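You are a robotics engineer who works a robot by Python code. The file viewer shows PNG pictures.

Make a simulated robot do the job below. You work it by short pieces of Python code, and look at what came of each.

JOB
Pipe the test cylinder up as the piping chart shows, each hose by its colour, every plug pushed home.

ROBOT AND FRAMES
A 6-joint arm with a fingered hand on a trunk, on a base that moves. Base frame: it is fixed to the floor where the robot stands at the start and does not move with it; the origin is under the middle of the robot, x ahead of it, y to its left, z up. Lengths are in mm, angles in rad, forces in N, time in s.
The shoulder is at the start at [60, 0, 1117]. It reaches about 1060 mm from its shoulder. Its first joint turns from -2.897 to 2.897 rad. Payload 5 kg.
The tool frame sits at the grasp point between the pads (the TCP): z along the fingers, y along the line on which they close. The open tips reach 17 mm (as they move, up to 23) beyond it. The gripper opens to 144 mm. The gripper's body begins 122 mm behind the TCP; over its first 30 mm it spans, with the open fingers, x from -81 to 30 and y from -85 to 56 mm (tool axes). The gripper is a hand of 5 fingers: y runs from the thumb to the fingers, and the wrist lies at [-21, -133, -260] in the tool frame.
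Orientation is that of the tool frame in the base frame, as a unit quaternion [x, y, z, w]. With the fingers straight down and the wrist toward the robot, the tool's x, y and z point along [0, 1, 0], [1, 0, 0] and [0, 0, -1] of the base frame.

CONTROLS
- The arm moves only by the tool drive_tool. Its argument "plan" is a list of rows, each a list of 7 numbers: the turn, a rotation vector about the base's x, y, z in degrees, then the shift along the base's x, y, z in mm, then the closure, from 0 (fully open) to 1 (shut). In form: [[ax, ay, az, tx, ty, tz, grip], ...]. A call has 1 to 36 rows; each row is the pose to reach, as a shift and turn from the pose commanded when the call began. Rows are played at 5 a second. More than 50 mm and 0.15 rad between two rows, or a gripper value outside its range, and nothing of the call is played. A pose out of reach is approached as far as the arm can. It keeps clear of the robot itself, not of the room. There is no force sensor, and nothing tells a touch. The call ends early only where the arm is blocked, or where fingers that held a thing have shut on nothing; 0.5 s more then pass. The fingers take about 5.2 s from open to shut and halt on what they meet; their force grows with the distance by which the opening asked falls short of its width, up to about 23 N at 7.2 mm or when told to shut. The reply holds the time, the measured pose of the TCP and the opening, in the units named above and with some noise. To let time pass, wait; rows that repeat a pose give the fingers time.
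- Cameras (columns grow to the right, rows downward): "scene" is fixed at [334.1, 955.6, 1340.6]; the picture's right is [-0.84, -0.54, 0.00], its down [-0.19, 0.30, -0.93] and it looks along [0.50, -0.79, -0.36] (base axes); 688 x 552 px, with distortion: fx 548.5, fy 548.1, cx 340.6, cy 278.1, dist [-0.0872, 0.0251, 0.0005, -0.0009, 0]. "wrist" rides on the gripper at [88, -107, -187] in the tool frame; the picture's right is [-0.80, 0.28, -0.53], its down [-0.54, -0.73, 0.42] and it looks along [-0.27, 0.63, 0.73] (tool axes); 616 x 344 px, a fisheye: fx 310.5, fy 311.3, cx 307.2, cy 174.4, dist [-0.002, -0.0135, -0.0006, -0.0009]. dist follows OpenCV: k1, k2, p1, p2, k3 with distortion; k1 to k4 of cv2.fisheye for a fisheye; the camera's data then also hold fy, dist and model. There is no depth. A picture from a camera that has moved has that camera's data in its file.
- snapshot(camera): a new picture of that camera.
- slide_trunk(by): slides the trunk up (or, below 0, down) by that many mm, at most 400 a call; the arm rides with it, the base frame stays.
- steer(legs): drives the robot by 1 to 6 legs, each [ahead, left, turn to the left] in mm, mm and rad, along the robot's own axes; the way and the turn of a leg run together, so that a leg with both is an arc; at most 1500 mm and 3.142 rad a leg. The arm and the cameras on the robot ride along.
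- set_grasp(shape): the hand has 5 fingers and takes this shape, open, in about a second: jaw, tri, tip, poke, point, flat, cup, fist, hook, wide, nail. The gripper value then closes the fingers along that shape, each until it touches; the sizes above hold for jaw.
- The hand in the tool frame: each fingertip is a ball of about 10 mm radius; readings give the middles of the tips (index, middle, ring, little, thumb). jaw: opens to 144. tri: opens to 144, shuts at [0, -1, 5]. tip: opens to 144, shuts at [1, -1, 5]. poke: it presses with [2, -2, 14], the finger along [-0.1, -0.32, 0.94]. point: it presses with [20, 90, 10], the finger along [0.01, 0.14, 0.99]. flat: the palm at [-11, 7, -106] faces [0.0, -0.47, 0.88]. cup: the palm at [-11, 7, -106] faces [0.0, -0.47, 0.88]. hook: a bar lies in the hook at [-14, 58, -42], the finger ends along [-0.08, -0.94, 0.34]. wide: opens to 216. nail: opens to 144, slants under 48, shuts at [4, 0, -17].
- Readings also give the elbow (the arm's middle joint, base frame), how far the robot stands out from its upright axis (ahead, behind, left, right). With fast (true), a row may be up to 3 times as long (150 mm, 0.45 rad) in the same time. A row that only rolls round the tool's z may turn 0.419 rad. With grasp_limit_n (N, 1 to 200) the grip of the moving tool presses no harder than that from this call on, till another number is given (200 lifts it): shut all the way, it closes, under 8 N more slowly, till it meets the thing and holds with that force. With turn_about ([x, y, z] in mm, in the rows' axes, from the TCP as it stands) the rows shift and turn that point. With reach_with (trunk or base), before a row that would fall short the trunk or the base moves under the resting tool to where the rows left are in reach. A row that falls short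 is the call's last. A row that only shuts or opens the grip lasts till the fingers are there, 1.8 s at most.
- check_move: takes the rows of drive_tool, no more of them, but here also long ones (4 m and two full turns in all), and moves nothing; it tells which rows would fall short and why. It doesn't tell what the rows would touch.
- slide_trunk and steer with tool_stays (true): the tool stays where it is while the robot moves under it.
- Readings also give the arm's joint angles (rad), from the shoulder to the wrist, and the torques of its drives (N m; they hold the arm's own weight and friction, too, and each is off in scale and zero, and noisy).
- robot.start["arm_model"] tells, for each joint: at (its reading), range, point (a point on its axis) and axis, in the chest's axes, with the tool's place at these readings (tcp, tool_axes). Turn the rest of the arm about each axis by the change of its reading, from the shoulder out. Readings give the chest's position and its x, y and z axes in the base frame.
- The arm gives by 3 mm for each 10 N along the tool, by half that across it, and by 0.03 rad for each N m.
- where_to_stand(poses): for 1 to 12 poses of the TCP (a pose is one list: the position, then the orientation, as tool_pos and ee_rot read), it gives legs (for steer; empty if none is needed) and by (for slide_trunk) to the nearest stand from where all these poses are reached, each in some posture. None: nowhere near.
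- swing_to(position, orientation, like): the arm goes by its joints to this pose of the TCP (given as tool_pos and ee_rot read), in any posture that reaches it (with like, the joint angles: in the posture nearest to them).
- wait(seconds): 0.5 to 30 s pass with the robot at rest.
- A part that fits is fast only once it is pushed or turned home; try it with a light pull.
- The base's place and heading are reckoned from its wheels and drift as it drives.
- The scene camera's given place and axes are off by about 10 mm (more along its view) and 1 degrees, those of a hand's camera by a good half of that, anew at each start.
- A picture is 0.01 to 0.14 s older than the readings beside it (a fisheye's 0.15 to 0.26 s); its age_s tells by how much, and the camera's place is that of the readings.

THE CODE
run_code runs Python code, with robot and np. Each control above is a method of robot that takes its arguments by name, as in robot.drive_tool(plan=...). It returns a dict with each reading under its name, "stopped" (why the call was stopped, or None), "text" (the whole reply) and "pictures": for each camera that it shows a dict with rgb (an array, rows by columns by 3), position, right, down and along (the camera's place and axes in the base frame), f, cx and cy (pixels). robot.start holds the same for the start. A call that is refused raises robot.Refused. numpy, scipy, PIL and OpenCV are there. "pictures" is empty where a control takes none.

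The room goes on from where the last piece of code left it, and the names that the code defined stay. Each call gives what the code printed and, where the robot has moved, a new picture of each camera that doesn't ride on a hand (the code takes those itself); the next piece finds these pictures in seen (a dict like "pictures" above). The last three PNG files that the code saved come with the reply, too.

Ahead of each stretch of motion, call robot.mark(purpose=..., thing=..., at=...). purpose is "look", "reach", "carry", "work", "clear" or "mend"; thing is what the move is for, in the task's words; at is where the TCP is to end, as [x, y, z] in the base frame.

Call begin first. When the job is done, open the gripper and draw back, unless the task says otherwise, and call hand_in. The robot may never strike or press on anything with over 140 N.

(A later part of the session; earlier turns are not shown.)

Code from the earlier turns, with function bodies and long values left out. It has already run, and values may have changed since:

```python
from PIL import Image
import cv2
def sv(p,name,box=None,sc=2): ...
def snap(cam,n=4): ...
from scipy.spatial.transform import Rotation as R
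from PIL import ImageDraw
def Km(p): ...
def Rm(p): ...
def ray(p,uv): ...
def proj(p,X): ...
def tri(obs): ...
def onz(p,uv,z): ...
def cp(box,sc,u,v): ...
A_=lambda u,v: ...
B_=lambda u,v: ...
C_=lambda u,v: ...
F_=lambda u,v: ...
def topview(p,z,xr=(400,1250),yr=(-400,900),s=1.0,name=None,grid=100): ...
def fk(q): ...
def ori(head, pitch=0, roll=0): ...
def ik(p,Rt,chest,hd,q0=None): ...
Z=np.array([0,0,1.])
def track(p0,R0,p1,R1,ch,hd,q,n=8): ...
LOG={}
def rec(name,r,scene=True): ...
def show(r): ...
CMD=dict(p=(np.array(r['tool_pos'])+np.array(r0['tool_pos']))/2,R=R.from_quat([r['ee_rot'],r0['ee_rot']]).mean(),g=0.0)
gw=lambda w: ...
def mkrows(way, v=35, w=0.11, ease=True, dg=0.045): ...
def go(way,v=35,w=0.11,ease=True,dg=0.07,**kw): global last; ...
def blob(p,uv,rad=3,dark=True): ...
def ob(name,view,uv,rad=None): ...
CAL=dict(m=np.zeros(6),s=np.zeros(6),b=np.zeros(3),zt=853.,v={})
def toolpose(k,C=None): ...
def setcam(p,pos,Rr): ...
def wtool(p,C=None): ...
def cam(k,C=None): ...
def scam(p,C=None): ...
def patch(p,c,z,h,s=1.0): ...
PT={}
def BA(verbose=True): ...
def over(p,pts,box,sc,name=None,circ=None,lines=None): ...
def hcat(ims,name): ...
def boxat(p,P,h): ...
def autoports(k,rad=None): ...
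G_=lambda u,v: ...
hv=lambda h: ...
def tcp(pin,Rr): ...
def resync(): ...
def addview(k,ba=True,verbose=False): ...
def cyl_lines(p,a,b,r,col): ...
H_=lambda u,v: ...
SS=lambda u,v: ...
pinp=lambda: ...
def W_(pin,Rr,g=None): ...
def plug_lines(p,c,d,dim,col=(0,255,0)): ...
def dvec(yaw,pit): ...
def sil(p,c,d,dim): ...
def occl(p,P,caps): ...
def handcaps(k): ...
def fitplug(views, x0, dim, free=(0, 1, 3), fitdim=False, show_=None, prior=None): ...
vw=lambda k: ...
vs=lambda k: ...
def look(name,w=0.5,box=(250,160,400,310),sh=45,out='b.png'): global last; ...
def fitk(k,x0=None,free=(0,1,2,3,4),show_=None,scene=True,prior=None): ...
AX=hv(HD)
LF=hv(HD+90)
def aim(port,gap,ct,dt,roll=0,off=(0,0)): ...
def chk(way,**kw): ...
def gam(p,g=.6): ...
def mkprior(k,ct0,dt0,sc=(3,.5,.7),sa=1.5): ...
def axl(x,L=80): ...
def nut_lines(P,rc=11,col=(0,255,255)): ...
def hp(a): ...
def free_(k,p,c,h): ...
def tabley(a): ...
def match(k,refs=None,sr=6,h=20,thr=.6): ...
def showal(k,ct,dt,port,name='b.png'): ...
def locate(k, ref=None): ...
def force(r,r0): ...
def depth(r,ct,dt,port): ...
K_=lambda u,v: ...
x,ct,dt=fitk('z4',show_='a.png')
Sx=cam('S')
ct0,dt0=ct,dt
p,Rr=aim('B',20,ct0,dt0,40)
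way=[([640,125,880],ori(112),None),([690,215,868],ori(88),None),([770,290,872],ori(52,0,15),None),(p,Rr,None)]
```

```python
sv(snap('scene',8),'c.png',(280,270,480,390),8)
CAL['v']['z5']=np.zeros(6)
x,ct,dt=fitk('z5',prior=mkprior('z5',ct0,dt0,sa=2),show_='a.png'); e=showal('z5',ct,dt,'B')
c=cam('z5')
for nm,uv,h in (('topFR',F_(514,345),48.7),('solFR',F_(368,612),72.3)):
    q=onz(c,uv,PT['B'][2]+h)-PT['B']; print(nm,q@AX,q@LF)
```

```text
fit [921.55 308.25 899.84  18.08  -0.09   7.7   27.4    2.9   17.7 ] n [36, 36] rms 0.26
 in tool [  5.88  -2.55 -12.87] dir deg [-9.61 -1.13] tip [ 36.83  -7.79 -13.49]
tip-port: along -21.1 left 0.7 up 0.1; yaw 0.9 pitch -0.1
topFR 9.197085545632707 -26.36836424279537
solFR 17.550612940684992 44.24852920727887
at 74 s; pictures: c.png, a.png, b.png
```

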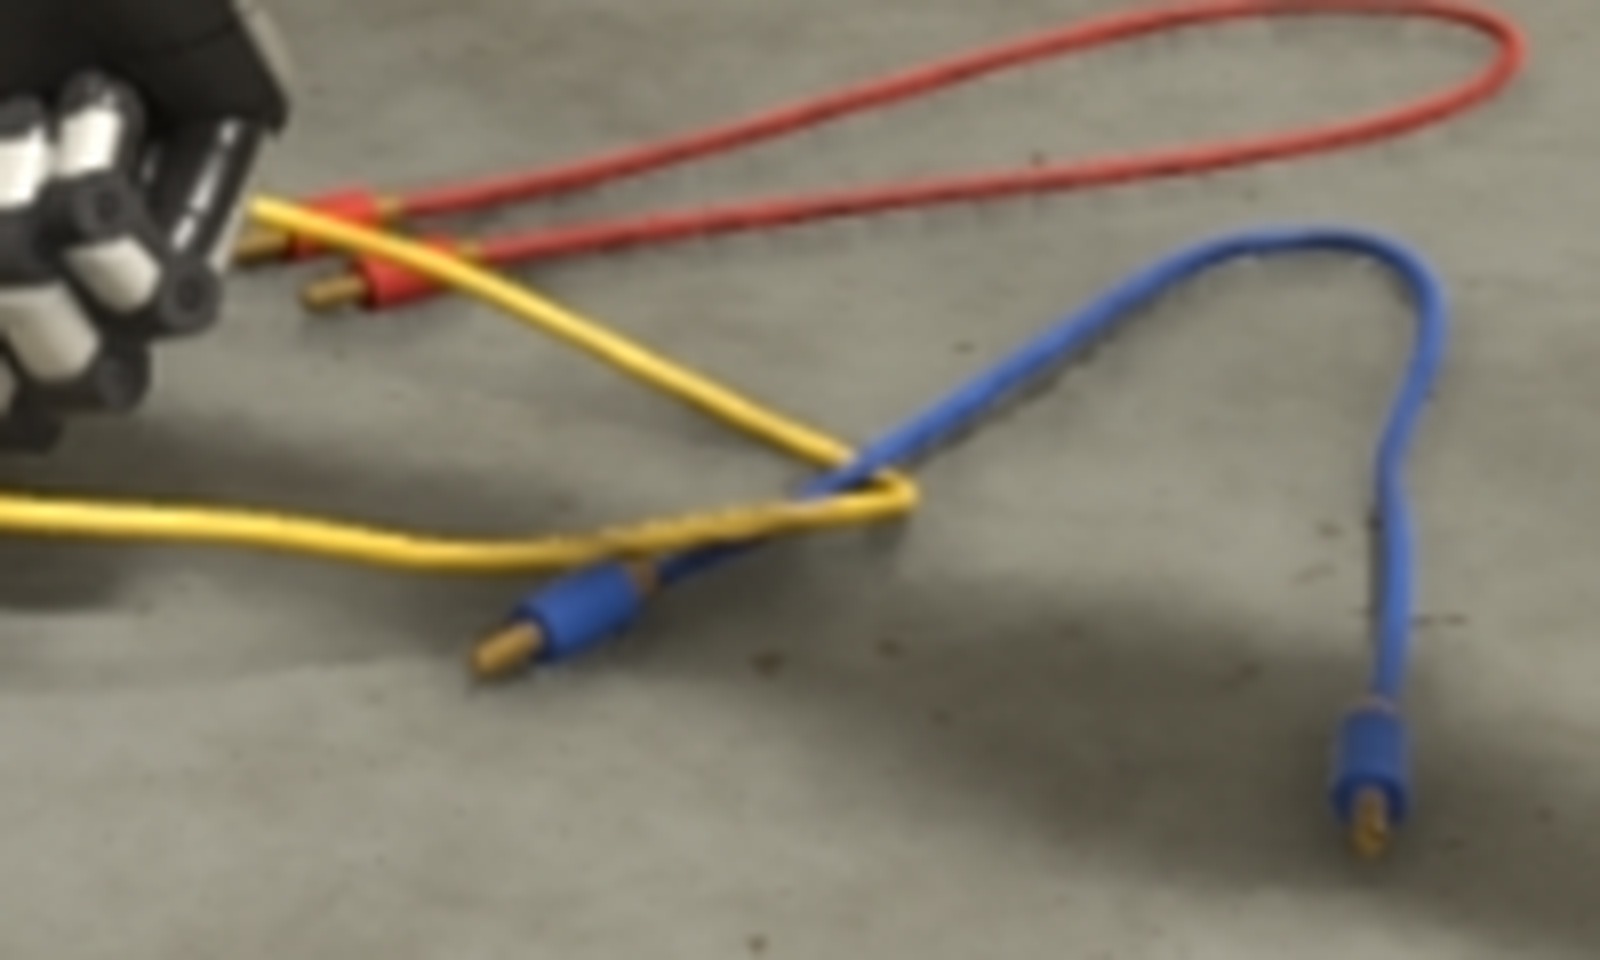

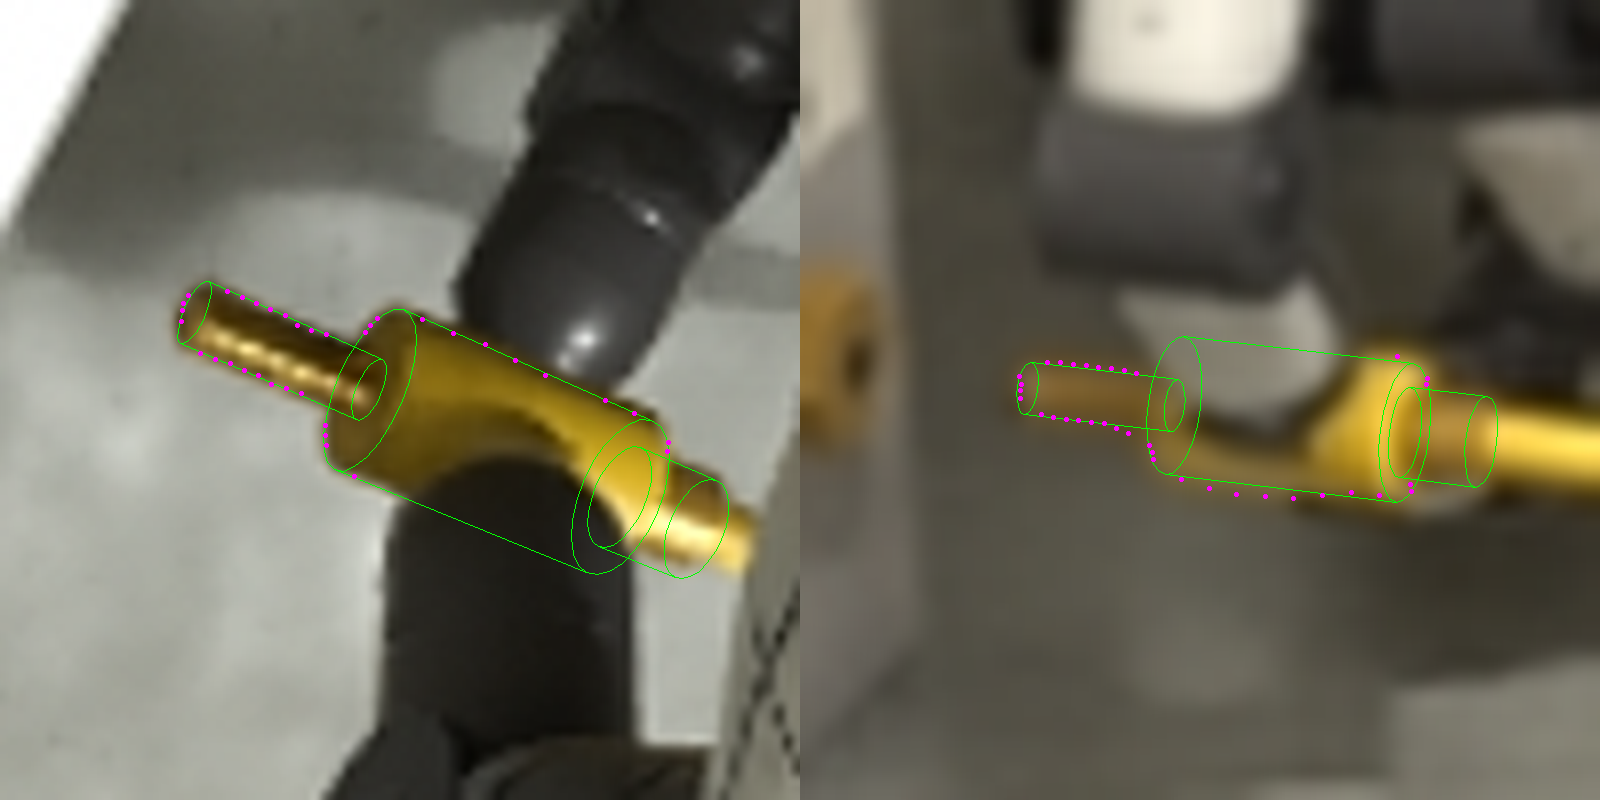

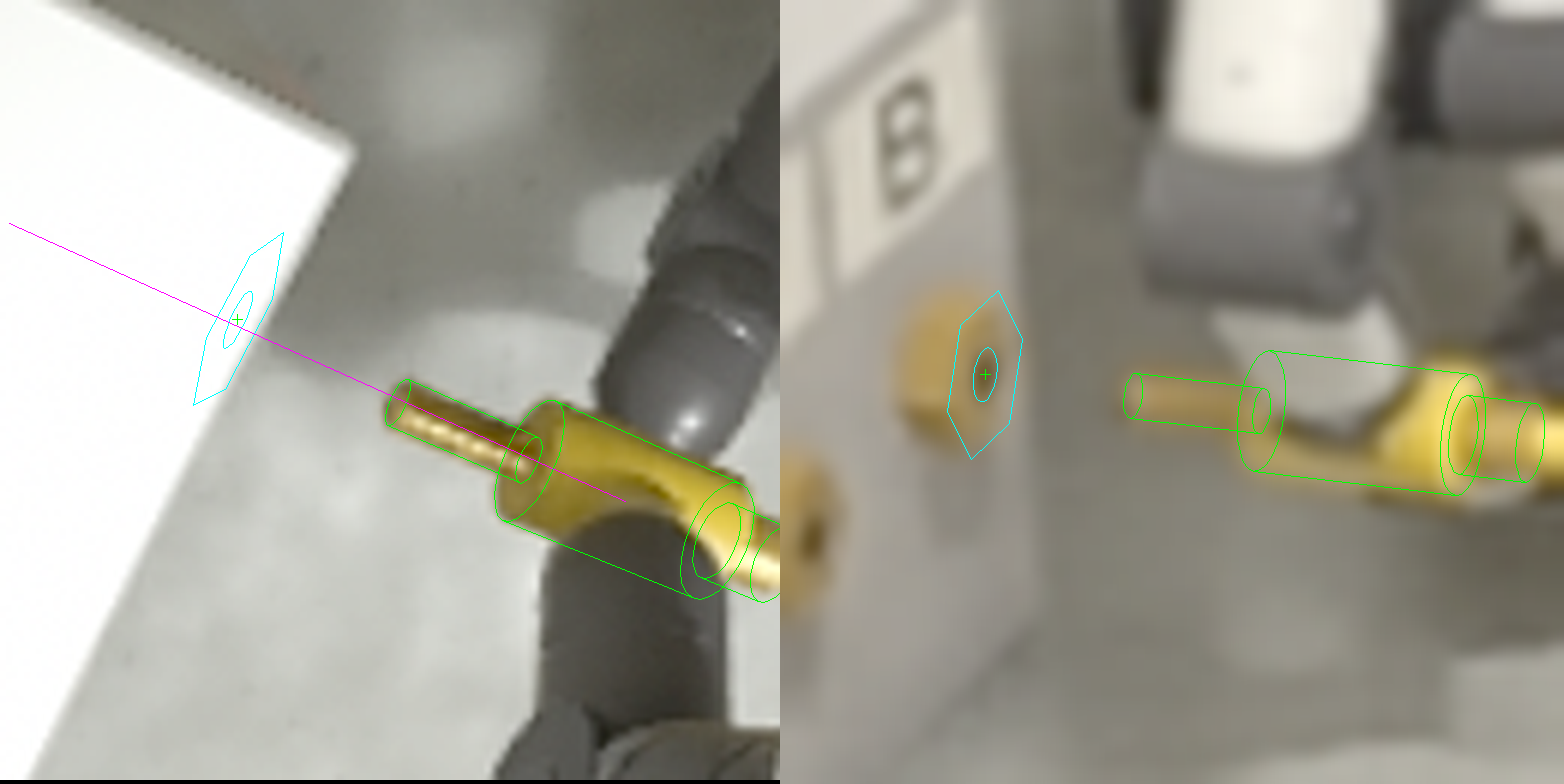

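```python
ct0,dt0=ct,dt; ref=last
def insert(port,gap,corr,ct,dt,name,extra=16.5):
    ref=last
    robot.mark(purpose='work',thing=name,at=[float(v) for v in (CMD['p']+(gap+20)*AX).round()])
    p=CMD['p']+corr
    r=go([(p+(gap-6)*AX,None,None),(p+(gap+7)*AX,None,None)],v=5); F=force(r,ref); print('F',F,depth(r,ct,dt,port))
    if F[0]>8.5 or r['stopped']: print('RESISTS'); return False
    r=go([(CMD['p']+extra*AX,None,None)],v=3.4,ease=False,grasp_limit_n=200); print('F',force(r,ref),depth(r,ct,dt,port)); return True
ok=insert('B',21,-.3*LF,ct0,dt0,'yellow hose plug, pushed home in B')
look('z6',w=0,out='a.png');  e=showal('z6',ct0,dt0,'B')
```

```text
t 75.6 pos [937.7, 319.7, 889.0] q [0.937, 0.07, -0.09, -0.329] w 8.0 stop None
 tips [3.7, 13.6, -15.5] [-0.3, -16.4, -17.3] j [0.251, 0.942, 0.0, 0.648, -0.674, 2.07, 0.747] tq [-3.15, -37.47, 0.1, -18.58, 1.42, -1.49, 0.57] chest [188.6, 193.8, 967.2]
 rows 7 err [-2.34 -1.92  0.49] [-0.26  0.01 -0.1 ]
F [16.97  1.77 -1.26] [ 4.29 -0.21  0.06]
RESISTS
pinch at [944.2  313.42 899.83] cmd [946.54 315.31 899.32]
tip-port: along 4.3 left -0.2 up 0.0; yaw 0.6 pitch -0.1
at 76 s; pictures: scene, a.png, b.png
```

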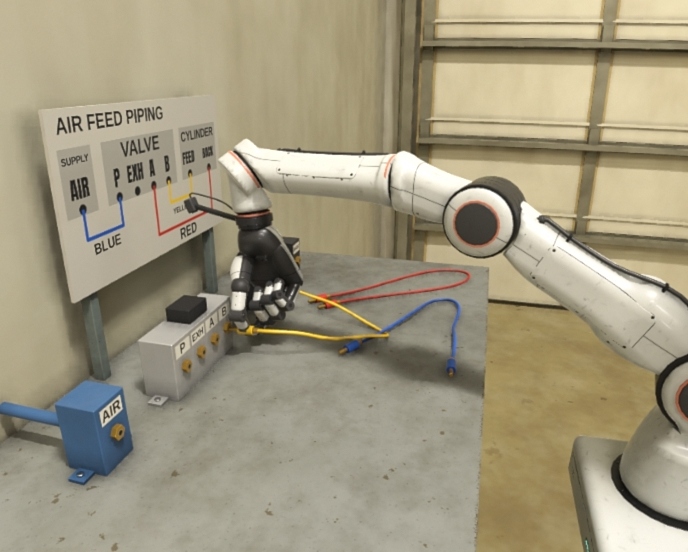

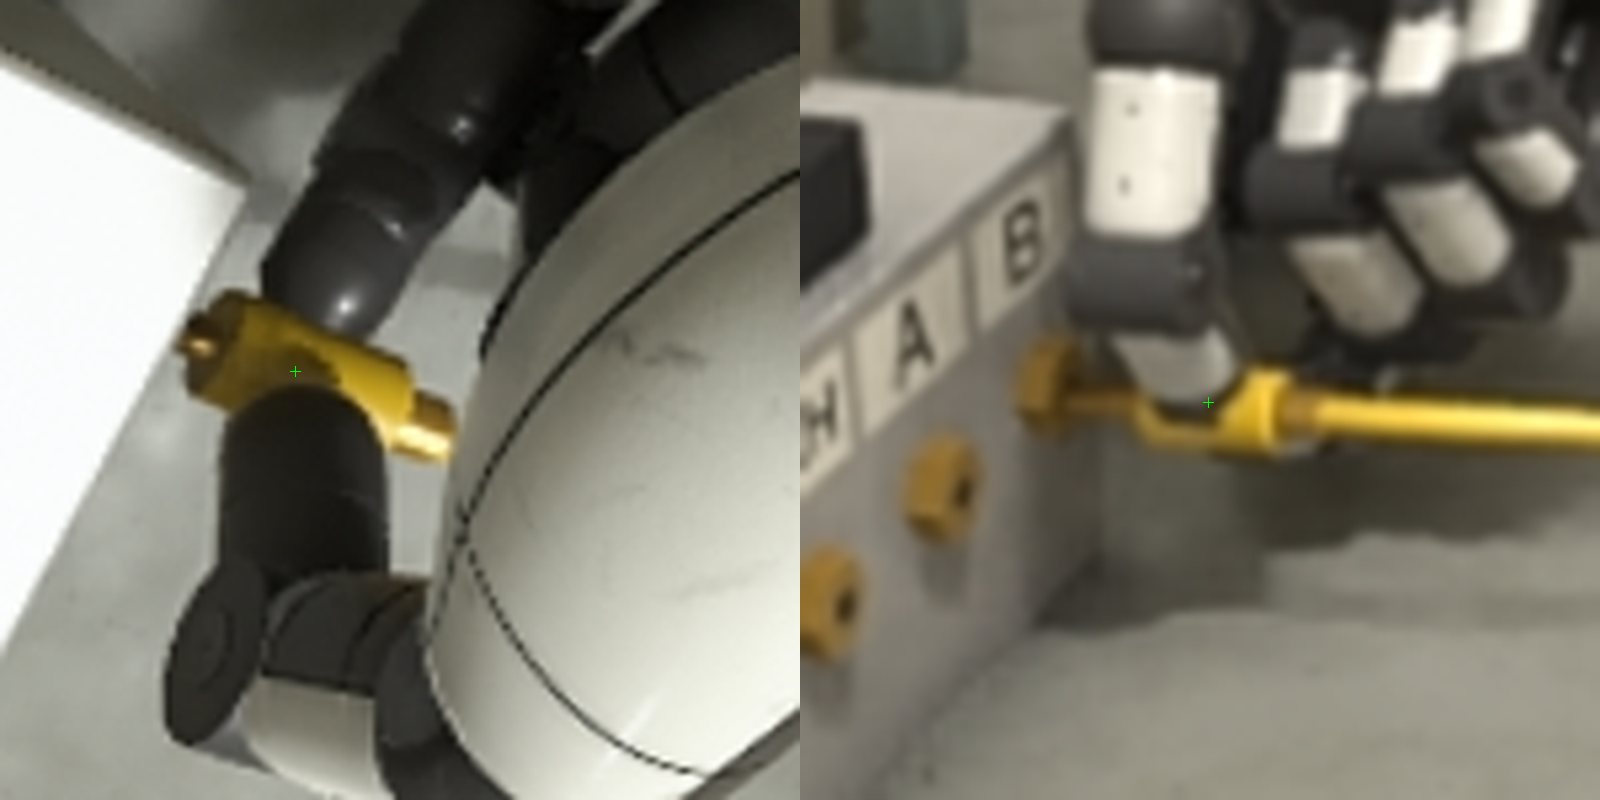

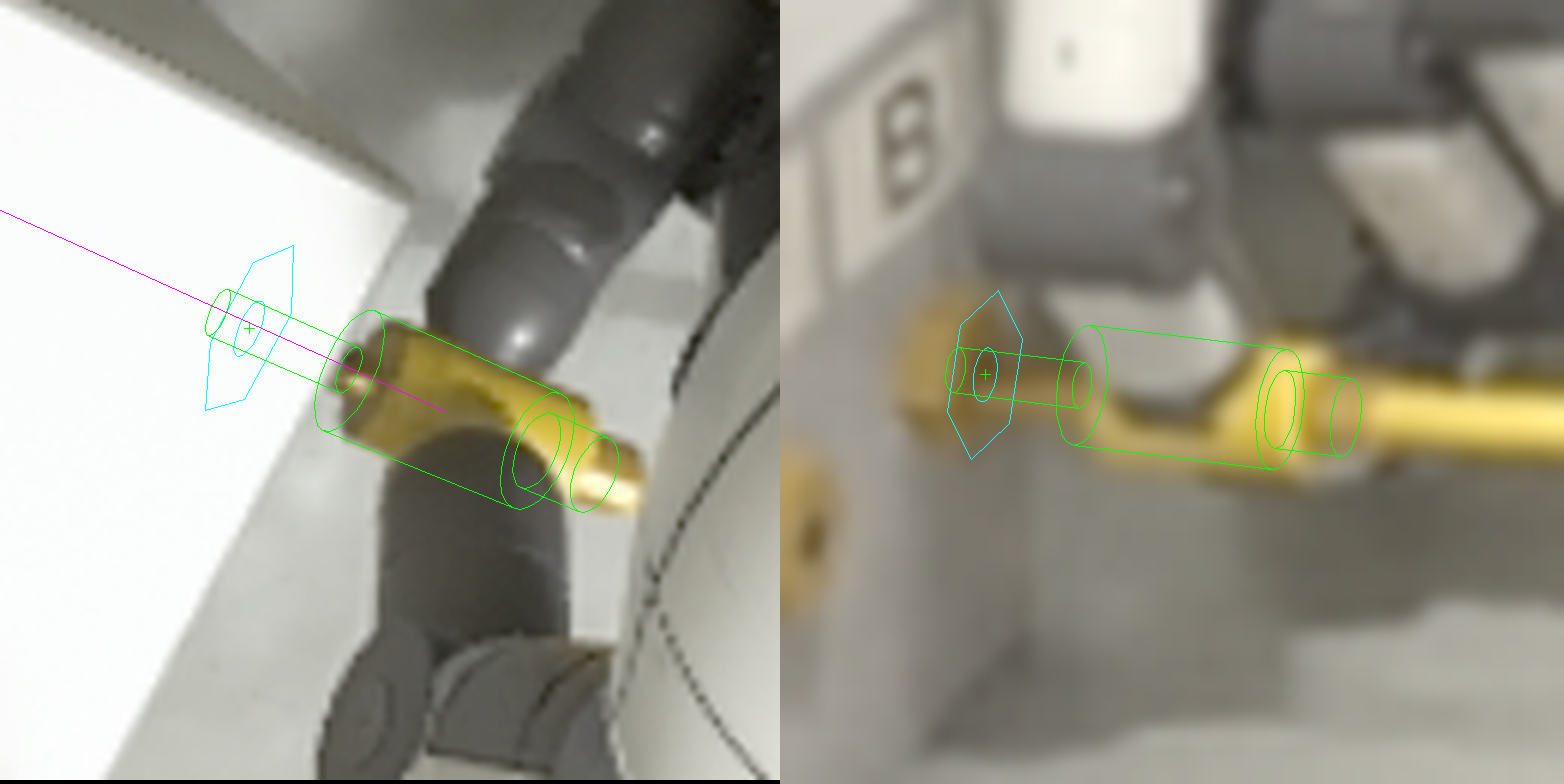

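```python
def rec(name,r,scene=True):
    LOG[name]=dict(r=r,W=snap('wrist',6),S=snap('scene',10)); return LOG[name]
rec('z6',last)
x,ct,dt=fitk('z6',prior=mkprior('z6',ct0-[3,0,0],dt0,sa=4),show_='c.png'); e=showal('z6',ct,dt,'B')
robot.mark(purpose='mend',thing='yellow hose plug, lined up with B anew',at=[float(v) for v in (CMD['p']-8*AX).round()])
go([(CMD['p']-8*AX,None,None)],v=4.1)
look('z7',out=None); x,ct,dt=fitk('z7',prior=mkprior('z7',ct0-[2,0,0],dt0,sa=4),show_='a.png'); e=showal('z7',ct,dt,'B')
```

```text
fit [938.58 313.01 899.79  16.92  -5.27   7.7   27.4    2.9   17.7 ] n [17, 23] rms 0.55
 in tool [ -1.75  -1.56 -12.51] dir deg [-5.63  2.32] tip [ 29.47  -4.64 -11.24]
tip-port: along -3.5 left -0.4 up -2.8; yaw -0.3 pitch -5.3
t 76.6 pos [933.5, 320.0, 889.1] q [0.937, 0.07, -0.09, -0.331] w 7.9 stop None
 tips [4.9, 13.0, -15.7] [2.7, -16.8, -18.2] j [0.253, 0.904, 0.0, 0.71, -0.649, 2.03, 0.768] tq [-0.38, -36.72, 0.72, -15.87, -0.11, 0.36, 0.18] chest [189.4, 194.1, 967.3]
 rows 2 err [1.11 0.74 0.59] [-0.05  0.03 -0.12]
t 77.1 pos [933.2, 319.8, 889.1] q [0.937, 0.071, -0.091, -0.33] w 7.9 stop None
 tips [4.9, 13.0, -15.7] [2.7, -16.8, -18.2] j [0.253, 0.904, 0.0, 0.71, -0.649, 2.03, 0.768] tq [0.4, -37.43, 0.84, -15.85, -0.02, 0.34, 0.13] chest [189.1, 194.0, 967.3]
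pinch at [939.72 313.51 899.91] cmd [938.9  312.94 899.32]
fit [940.13 315.08 899.47  11.64  -8.94   7.7   27.4    2.9   17.7 ] n [18, 32] rms 0.36
 in tool [  4.55  -2.4  -12.3 ] dir deg [0.78 1.72] tip [ 35.94  -1.98 -11.36]
tip-port: along -1.8 left -1.7 up -5.1; yaw -5.5 pitch -8.9
at 77 s; pictures: scene, c.png, a.png, b.png
```

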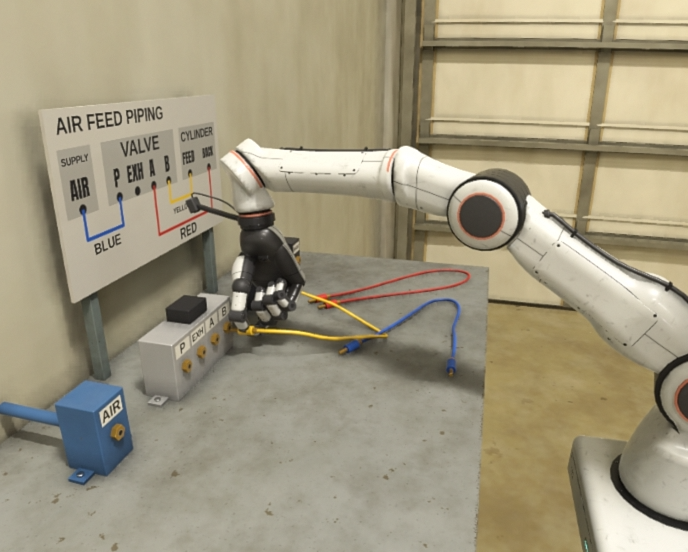

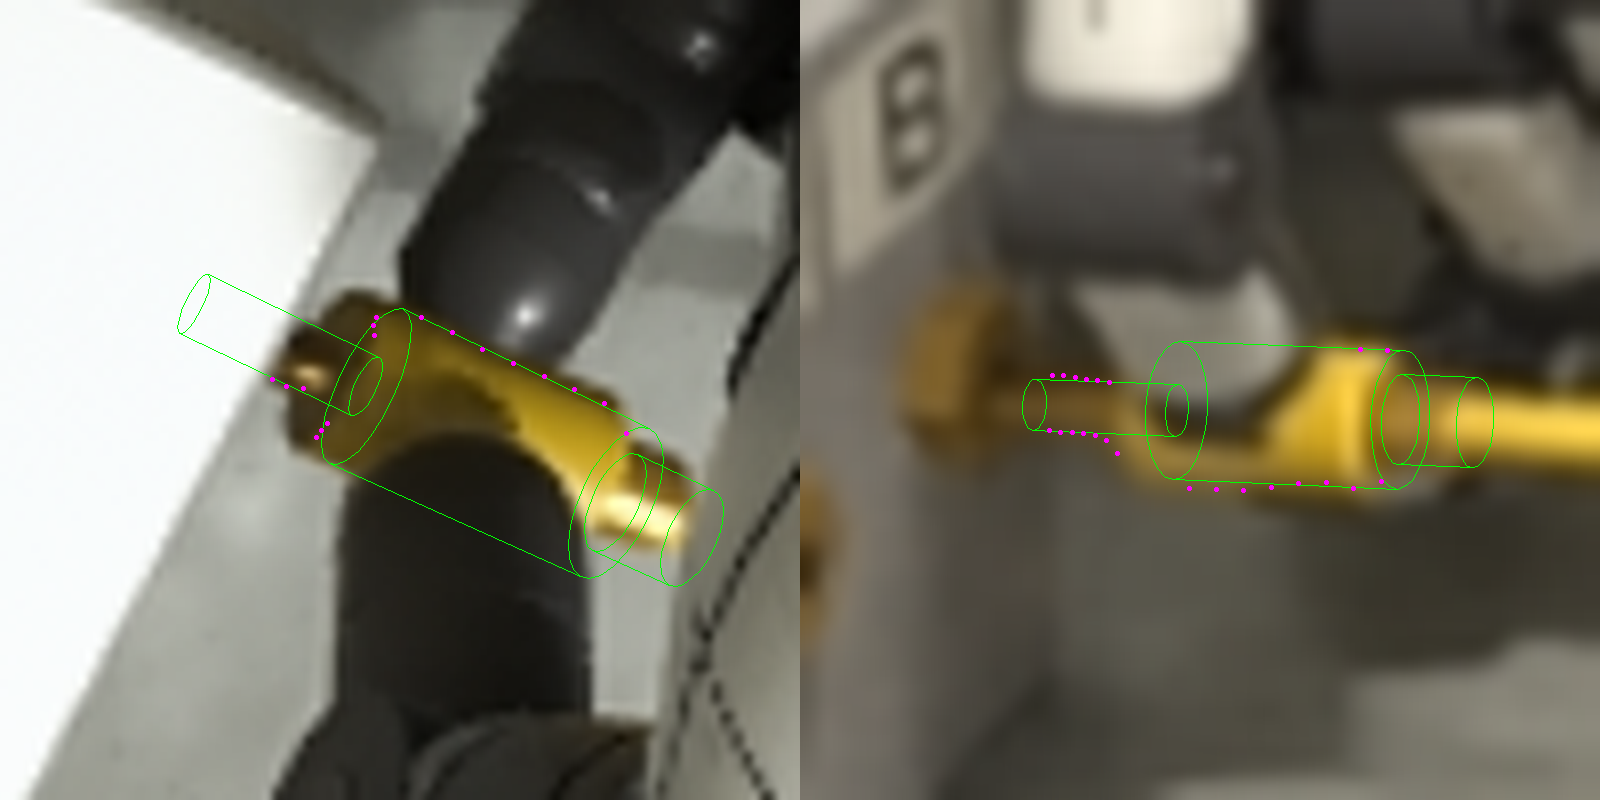

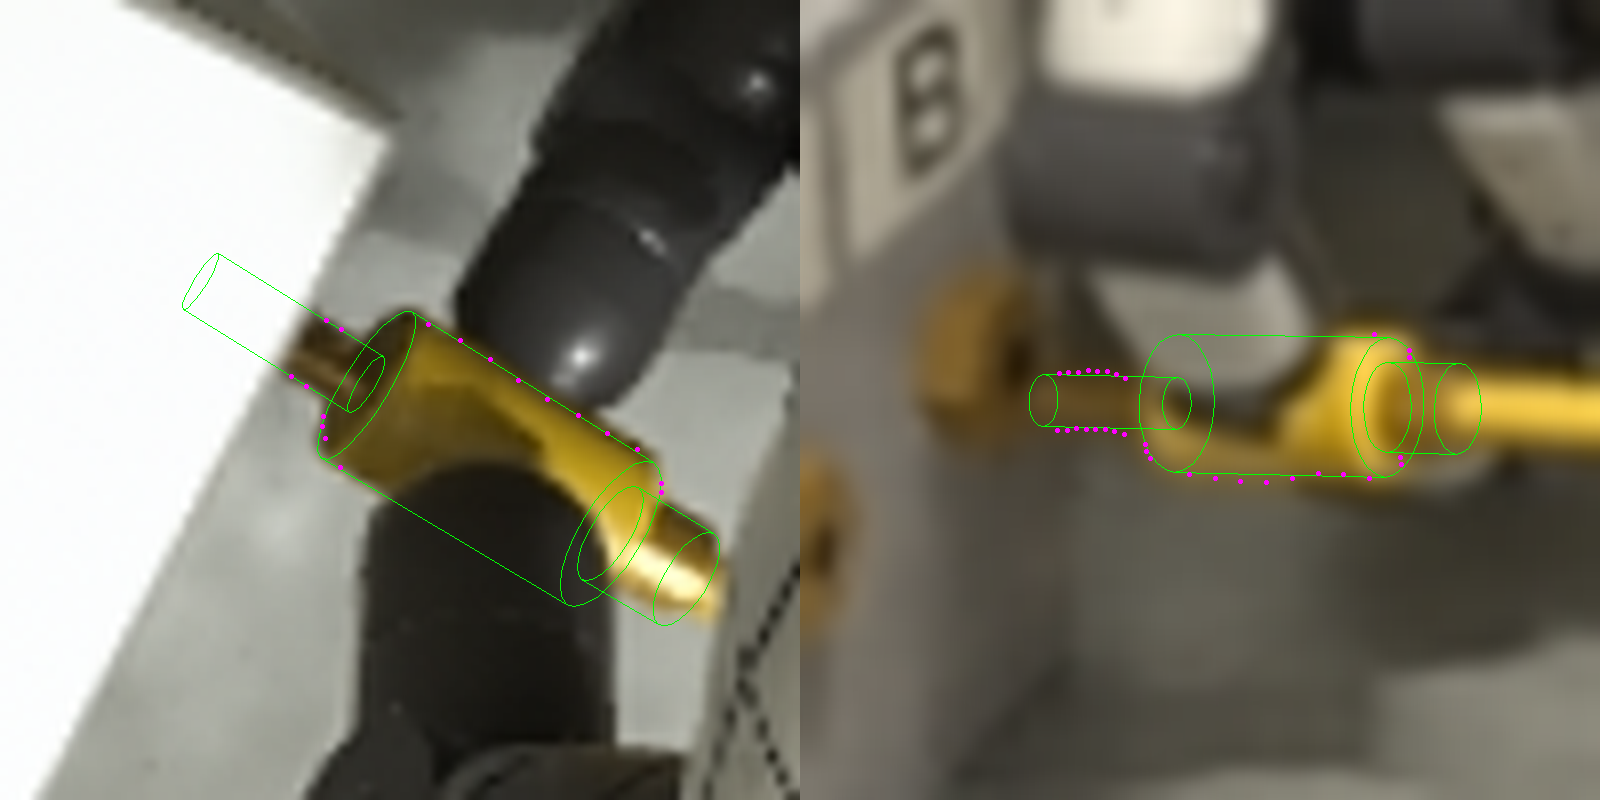

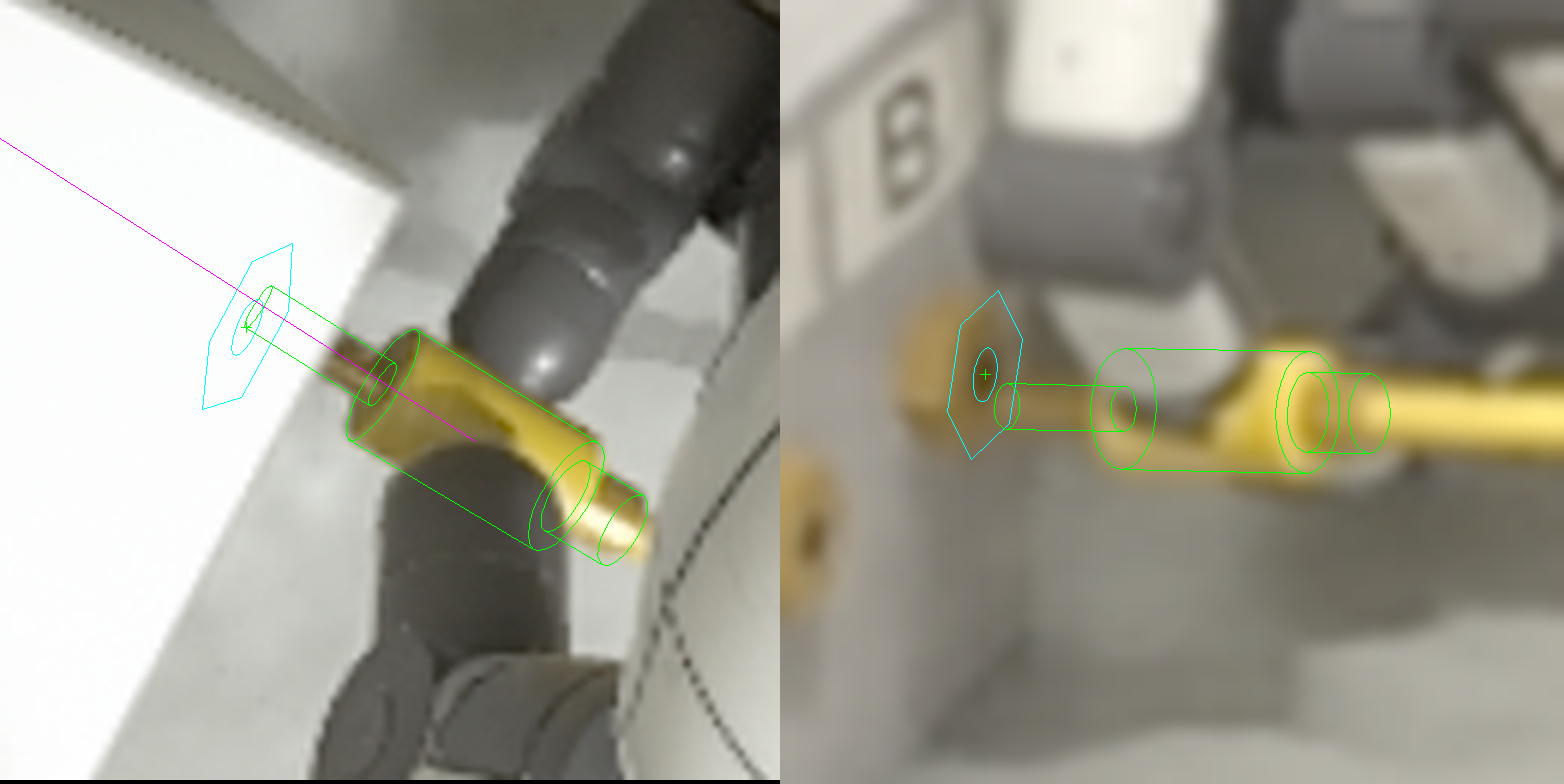

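```python
ct0,dt0=ct,dt
p,Rr=aim('B',14,ct0,dt0,40)
go([(p,Rr,None)],v=6,w=.07)
look('z8',out=None); x,ct,dt=fitk('z8',prior=mkprior('z8',ct0,dt0,sa=4),show_='a.png'); e=showal('z8',ct,dt,'B')
def rect(p,O,e1,e2,r1,r2,s=4):
    a=np.arange(r1[0],r1[1],np.sign(r1[1]-r1[0])/s); b=np.arange(r2[0],r2[1],np.sign(r2[1]-r2[0])/s); A,B=np.meshgrid(a,b)
    uv=proj(p,O+A.reshape(-1,1)*e1+B.reshape(-1,1)*e2).reshape(*A.shape,2).astype(np.float32)
    return cv2.remap(p['rgb'].astype(np.float32),uv[...,0],uv[...,1],cv2.INTER_CUBIC),a,b
def edge(p,O,e1,e2,r1,r2,n=2):
    im,a,b=rect(p,O,e1,e2,r1,r2,10); g=im.mean(0); gr=np.linalg.norm(g[8:]-g[:-8],axis=1); aa=a[4:-4]
    from scipy.signal import find_peaks
    pk,_=find_peaks(gr,distance=12); pk=pk[np.argsort(-gr[pk])][:n]; return [(round(float(aa[i]),1),int(gr[i])) for i in pk]
for k in ('tr','bl2','bl3','bl11','y1'):
    print(k,edge(cam(k),PT['B']+10.5*AX,LF,Z,(-35,-18),(-35,15)),edge(cam(k),PT['B']+10.5*AX,LF,Z,(162,180),(-35,15)))
for k in ('z5','z7','z8'):
    c=cam(k); print(k,'cam v',(c['position']-PT['B'])@LF,edge(c,PT['B']+48*Z,LF,AX,(-35,-18),(15,55)),edge(c,PT['B']-49.7*Z,LF,AX,(-35,-18),(30,50),3),'sol',edge(c,PT['B']+71.5*Z,LF,AX,(36,50),(22,55)))
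print([( (PT[n]-PT['B'])@LF).round(2) for n in ('A','EXH','P')])
```

```text
t 78.1 pos [923.4, 316.6, 889.0] q [0.929, 0.142, -0.035, -0.341] w 8.1 stop None
 tips [5.4, 12.8, -15.6] [2.4, -16.0, -17.7] j [0.272, 0.693, 0.0, 1.07, -0.424, 1.621, 0.829] tq [0.09, -34.99, 0.63, -16.16, 0.01, -0.01, 0.15] chest [188.9, 194.0, 967.3]
 rows 3 err [0.79 1.9  0.43] [0.04 0.   0.03]
t 78.6 pos [923.4, 316.5, 889.1] q [0.929, 0.14, -0.033, -0.34] w 8.1 stop None
 tips [5.4, 12.8, -15.6] [2.4, -16.0, -17.7] j [0.271, 0.693, 0.0, 1.07, -0.428, 1.623, 0.833] tq [0.07, -34.62, 0.75, -16.57, -0.06, -0.08, 0.1] chest [189.0, 194.0, 967.3]
pinch at [928.82 310.27 900.54] cmd [928.07 308.48 899.99]
fit [929.42 311.63 899.73  19.91   6.01   7.7   27.4    2.9   17.7 ] n [36, 36] rms 0.36
 in tool [  4.74  -1.83 -12.13] dir deg [-5.27 -0.98] tip [ 36.    -4.71 -12.67]
tip-port: along -12.8 left 2.6 up 3.3; yaw 2.7 pitch 6.0
tr [(-27.6, 28), (-33.2, 11)] [(170.7, 6), (177.4, 6)]
bl2 [(-27.3, 43), (-24.6, 4)] [(171.0, 8), (172.8, 5)]
bl3 [(-27.0, 26), (-24.3, 3)] [(170.8, 10), (173.1, 5)]
bl11 [(-29.4, 8), (-22.4, 7)] [(173.1, 7), (169.8, 3)]
y1 [(-26.5, 17), (-34.1, 2)] [(163.7, 3), (168.4, 0)]
z5 cam v -40.64191742988584 [(-26.3, 116), (-27.5, 108)] [(-19.0, 69), (-27.8, 35), (-20.8, 5)] sol [(45.6, 82), (38.5, 1)]
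z7 cam v -40.70050630599938 [(-25.8, 126), (-27.0, 102)] [(-27.2, 34), (-19.8, 7), (-28.9, 4)] sol [(46.1, 106), (47.3, 18)]
z8 cam v -31.887614370966155 [(-26.7, 99), (-29.0, 58)] [(-23.7, 69), (-21.8, 54), (-27.1, 37)] sol [(46.1, 56), (47.3, 5)]
[np.float64(47.96), np.float64(95.71), np.float64(143.82)]
at 79 s; pictures: scene, a.png, b.png
```

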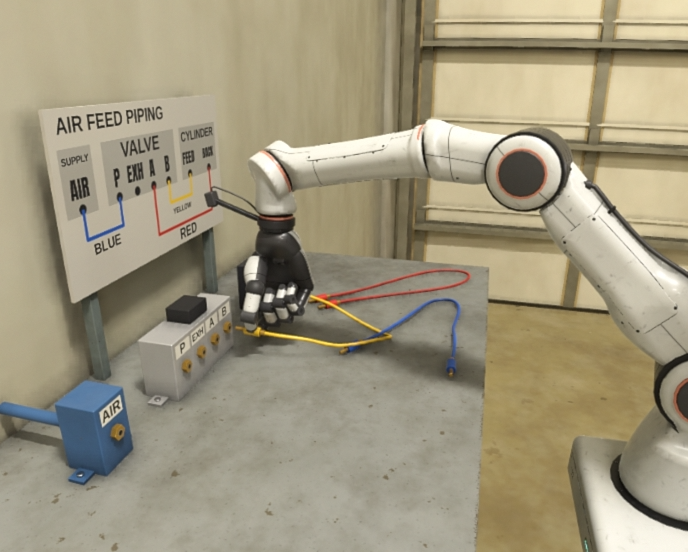

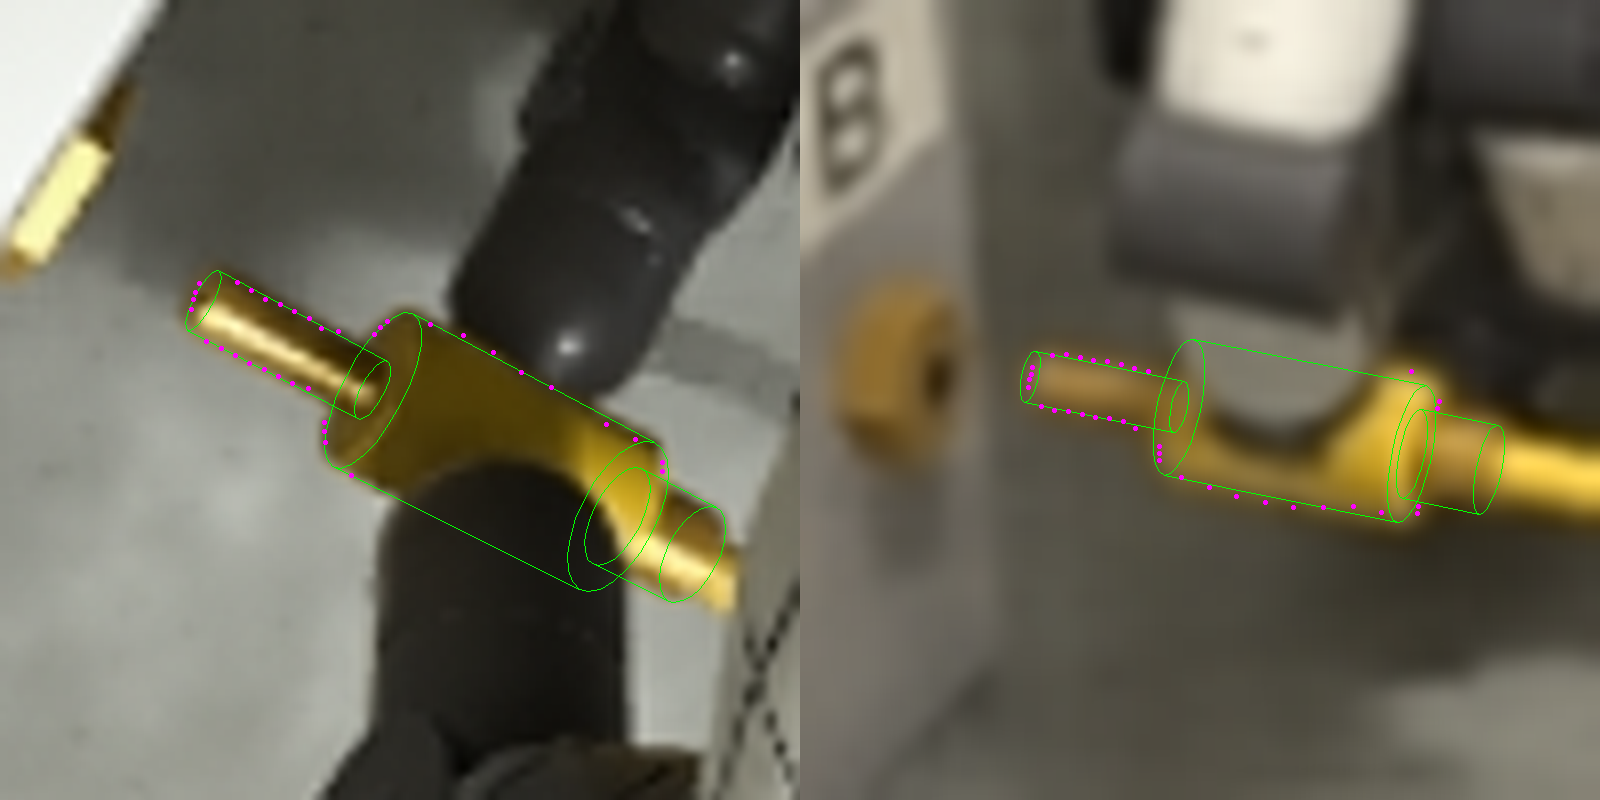

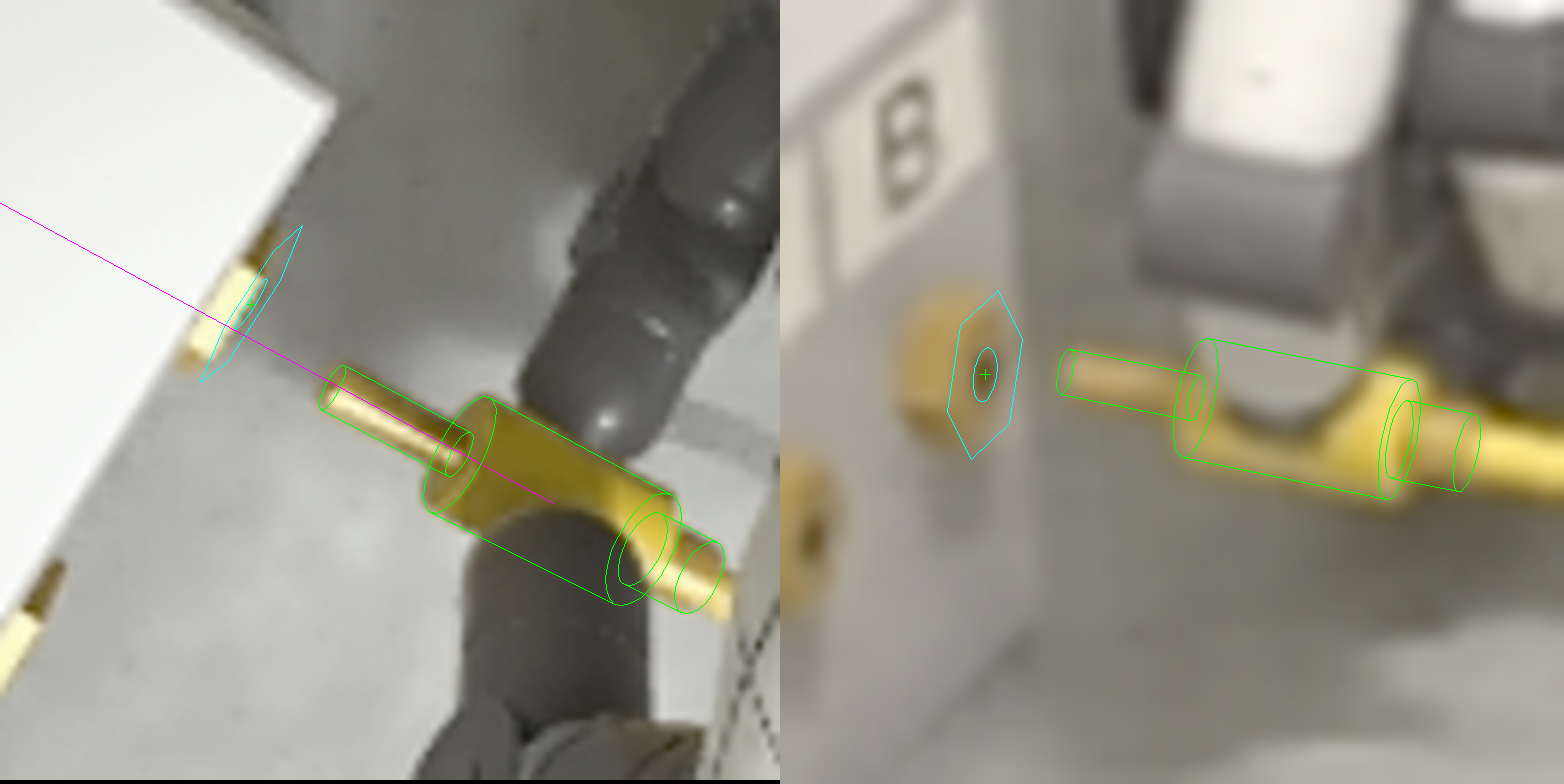

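```python
look('z9',w=1.0,out=None); x,ct,dt=fitk('z9',prior=mkprior('z9',ct,dt,sa=4)); e=showal('z9',ct,dt,'B')
def nutview(k,port,name='a.png'):
    c=cam(k); im,a,b=rect(c,PT[port]+9.5*Z,LF,AX,(62,-38),(15,-25),10); im=Image.fromarray(np.clip(im,0,255).astype(np.uint8)); d=ImageDraw.Draw(im)
    for v in (-5.5,0,5.5,42.5,48,53.5): d.line([(62-v)*10,150,(62-v)*10,190],fill=(0,255,255))
    d.line([0,150,1000,150],fill=(0,255,255)); im.save(name)
nutview('z9','B')
c=cam('z9'); print(edge(c,PT['B']+9.5*Z,LF,AX,(-10,10),(1.8,3.2)),edge(c,PT['A']+9.5*Z,LF,AX,(-10,10),(1.8,3.2)))
```

```text
t 79.6 pos [923.4, 316.4, 889.1] q [0.929, 0.14, -0.033, -0.34] w 8.1 stop None
 tips [5.4, 12.8, -15.6] [2.4, -16.0, -17.7] j [0.271, 0.693, 0.0, 1.07, -0.428, 1.623, 0.833] tq [-0.65, -34.28, 1.07, -16.43, 0.06, -0.16, 0.08] chest [188.9, 194.0, 967.3]
pinch at [928.82 310.17 900.54] cmd [928.07 308.48 899.99]
fit [929.4  311.52 899.53  20.01   6.29   7.7   27.4    2.9   17.7 ] n [36, 36] rms 0.32
 in tool [  4.71  -1.71 -11.98] dir deg [-5.53 -1.14] tip [ 35.95  -4.74 -12.6 ]
tip-port: along -12.8 left 2.6 up 3.3; yaw 2.8 pitch 6.3
[(-4.7, 192), (6.2, 107)] [(-4.4, 209), (6.2, 94)]
at 80 s; pictures: scene, b.png, a.png
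```

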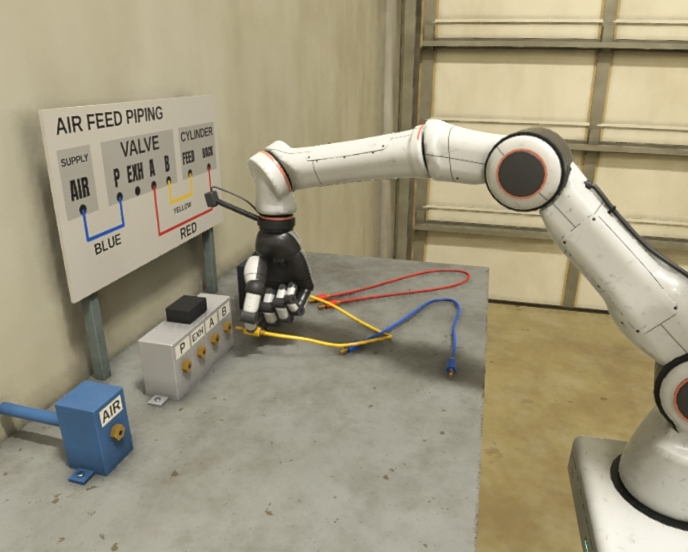

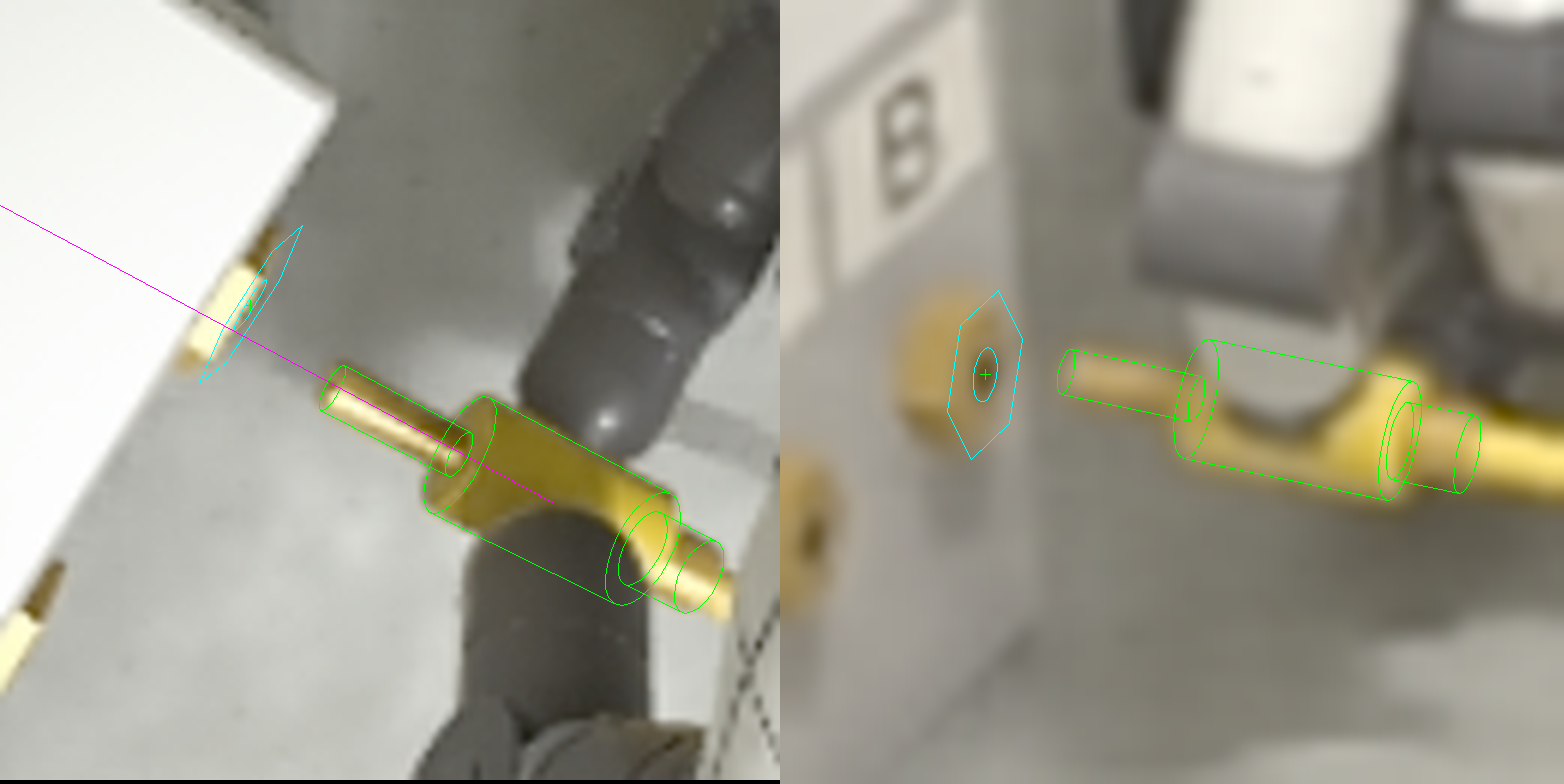

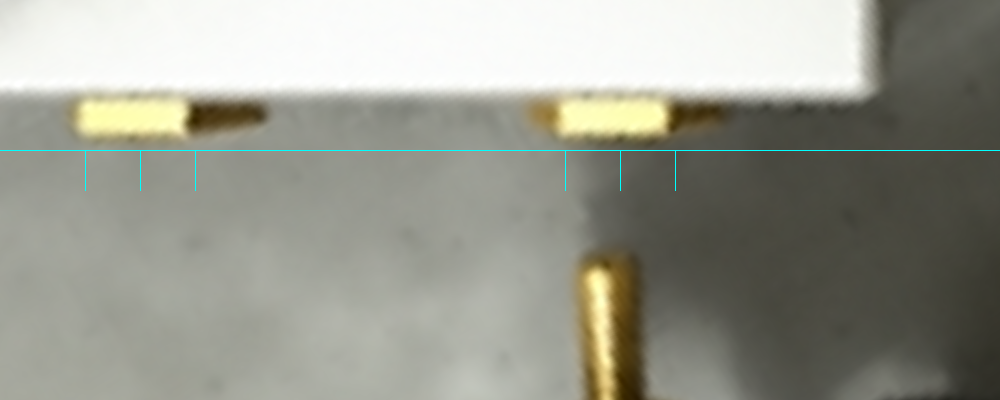

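```python
def setoff(k,da,dl): CAL['v'][k]=np.r_[-da*AX-dl*LF,0,0,0]
def step_to(k,ct,dt,port,gap,rot=1.0,**kw):
    p,Rt=toolpose(k); dw=Rt.apply(dt); tip=p+Rt.apply(ct+31.4*dt); dR=R.from_rotvec(rot*np.cross(dw,AX))
    newp=PT[port]-gap*AX+dR.apply(p-tip)
    return go([(CMD['p']+newp-p,dR*CMD['R'],None)],**{'v':4,'w':.05,**kw})
setoff('z9',1.3,.8); x,ct,dt=fitk('z9',prior=mkprior('z9',ct,dt,sa=4)); e=showal('z9',ct,dt,'B')
step_to('z9',ct,dt,'B',7)
look('z10',out=None)
c=cam('z10'); ed=edge(c,PT['B']+48*Z,LF,AX,(-35,-18),(15,55)); print(ed,edge(c,PT['B']+71.5*Z,LF,AX,(36,50),(22,55)))
setoff('z10',1.3,ed[0][0]+27.5); x,ct,dt=fitk('z10',prior=mkprior('z10',ct,dt,sa=3),show_='a.png'); e=showal('z10',ct,dt,'B')
```

```text
fit [928.51 310.51 899.47  19.97   5.69   7.7   27.4    2.9   17.7 ] n [36, 36] rms 0.32
 in tool [  4.85  -1.74 -11.87] dir deg [-5.13 -0.7 ] tip [ 36.12  -4.55 -12.25]
tip-port: along -14.0 left 1.9 up 2.9; yaw 2.8 pitch 5.7
t 80.6 pos [927.7, 317.5, 890.4] q [0.934, 0.102, -0.073, -0.335] w 8.0 stop None
 tips [5.4, 12.8, -15.6] [2.4, -16.0, -17.7] j [0.26, 0.815, 0.0, 0.859, -0.56, 1.871, 0.791] tq [0.7, -36.37, 0.38, -16.03, 0.1, 0.08, 0.0] chest [189.0, 194.0, 967.3]
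 rows 3 err [-0.74  1.13  1.17] [ 0.1   0.06 -0.05]
t 81.1 pos [927.7, 317.4, 890.4] q [0.934, 0.103, -0.074, -0.335] w 8.0 stop None
 tips [5.4, 12.8, -15.6] [2.4, -16.0, -17.7] j [0.26, 0.815, 0.0, 0.859, -0.559, 1.871, 0.789] tq [0.61, -36.55, 0.72, -16.04, 0.05, 0.17, 0.16] chest [189.0, 194.0, 967.3]
pinch at [933.95 311.21 901.43] cmd [934.67 310.2  900.28]
[(-25.9, 110), (-31.1, 36)] [(46.0, 85), (47.2, 11)]
fit [933.53 310.77 900.05  17.24  -0.85   7.7   27.4    2.9   17.7 ] n [35, 32] rms 0.48
 in tool [  4.59  -1.68 -11.62] dir deg [-4.51 -0.25] tip [ 35.89  -4.15 -11.75]
tip-port: along -8.9 left -0.9 up -0.1; yaw 0.0 pitch -0.8
at 81 s; pictures: scene, a.png, b.png
```

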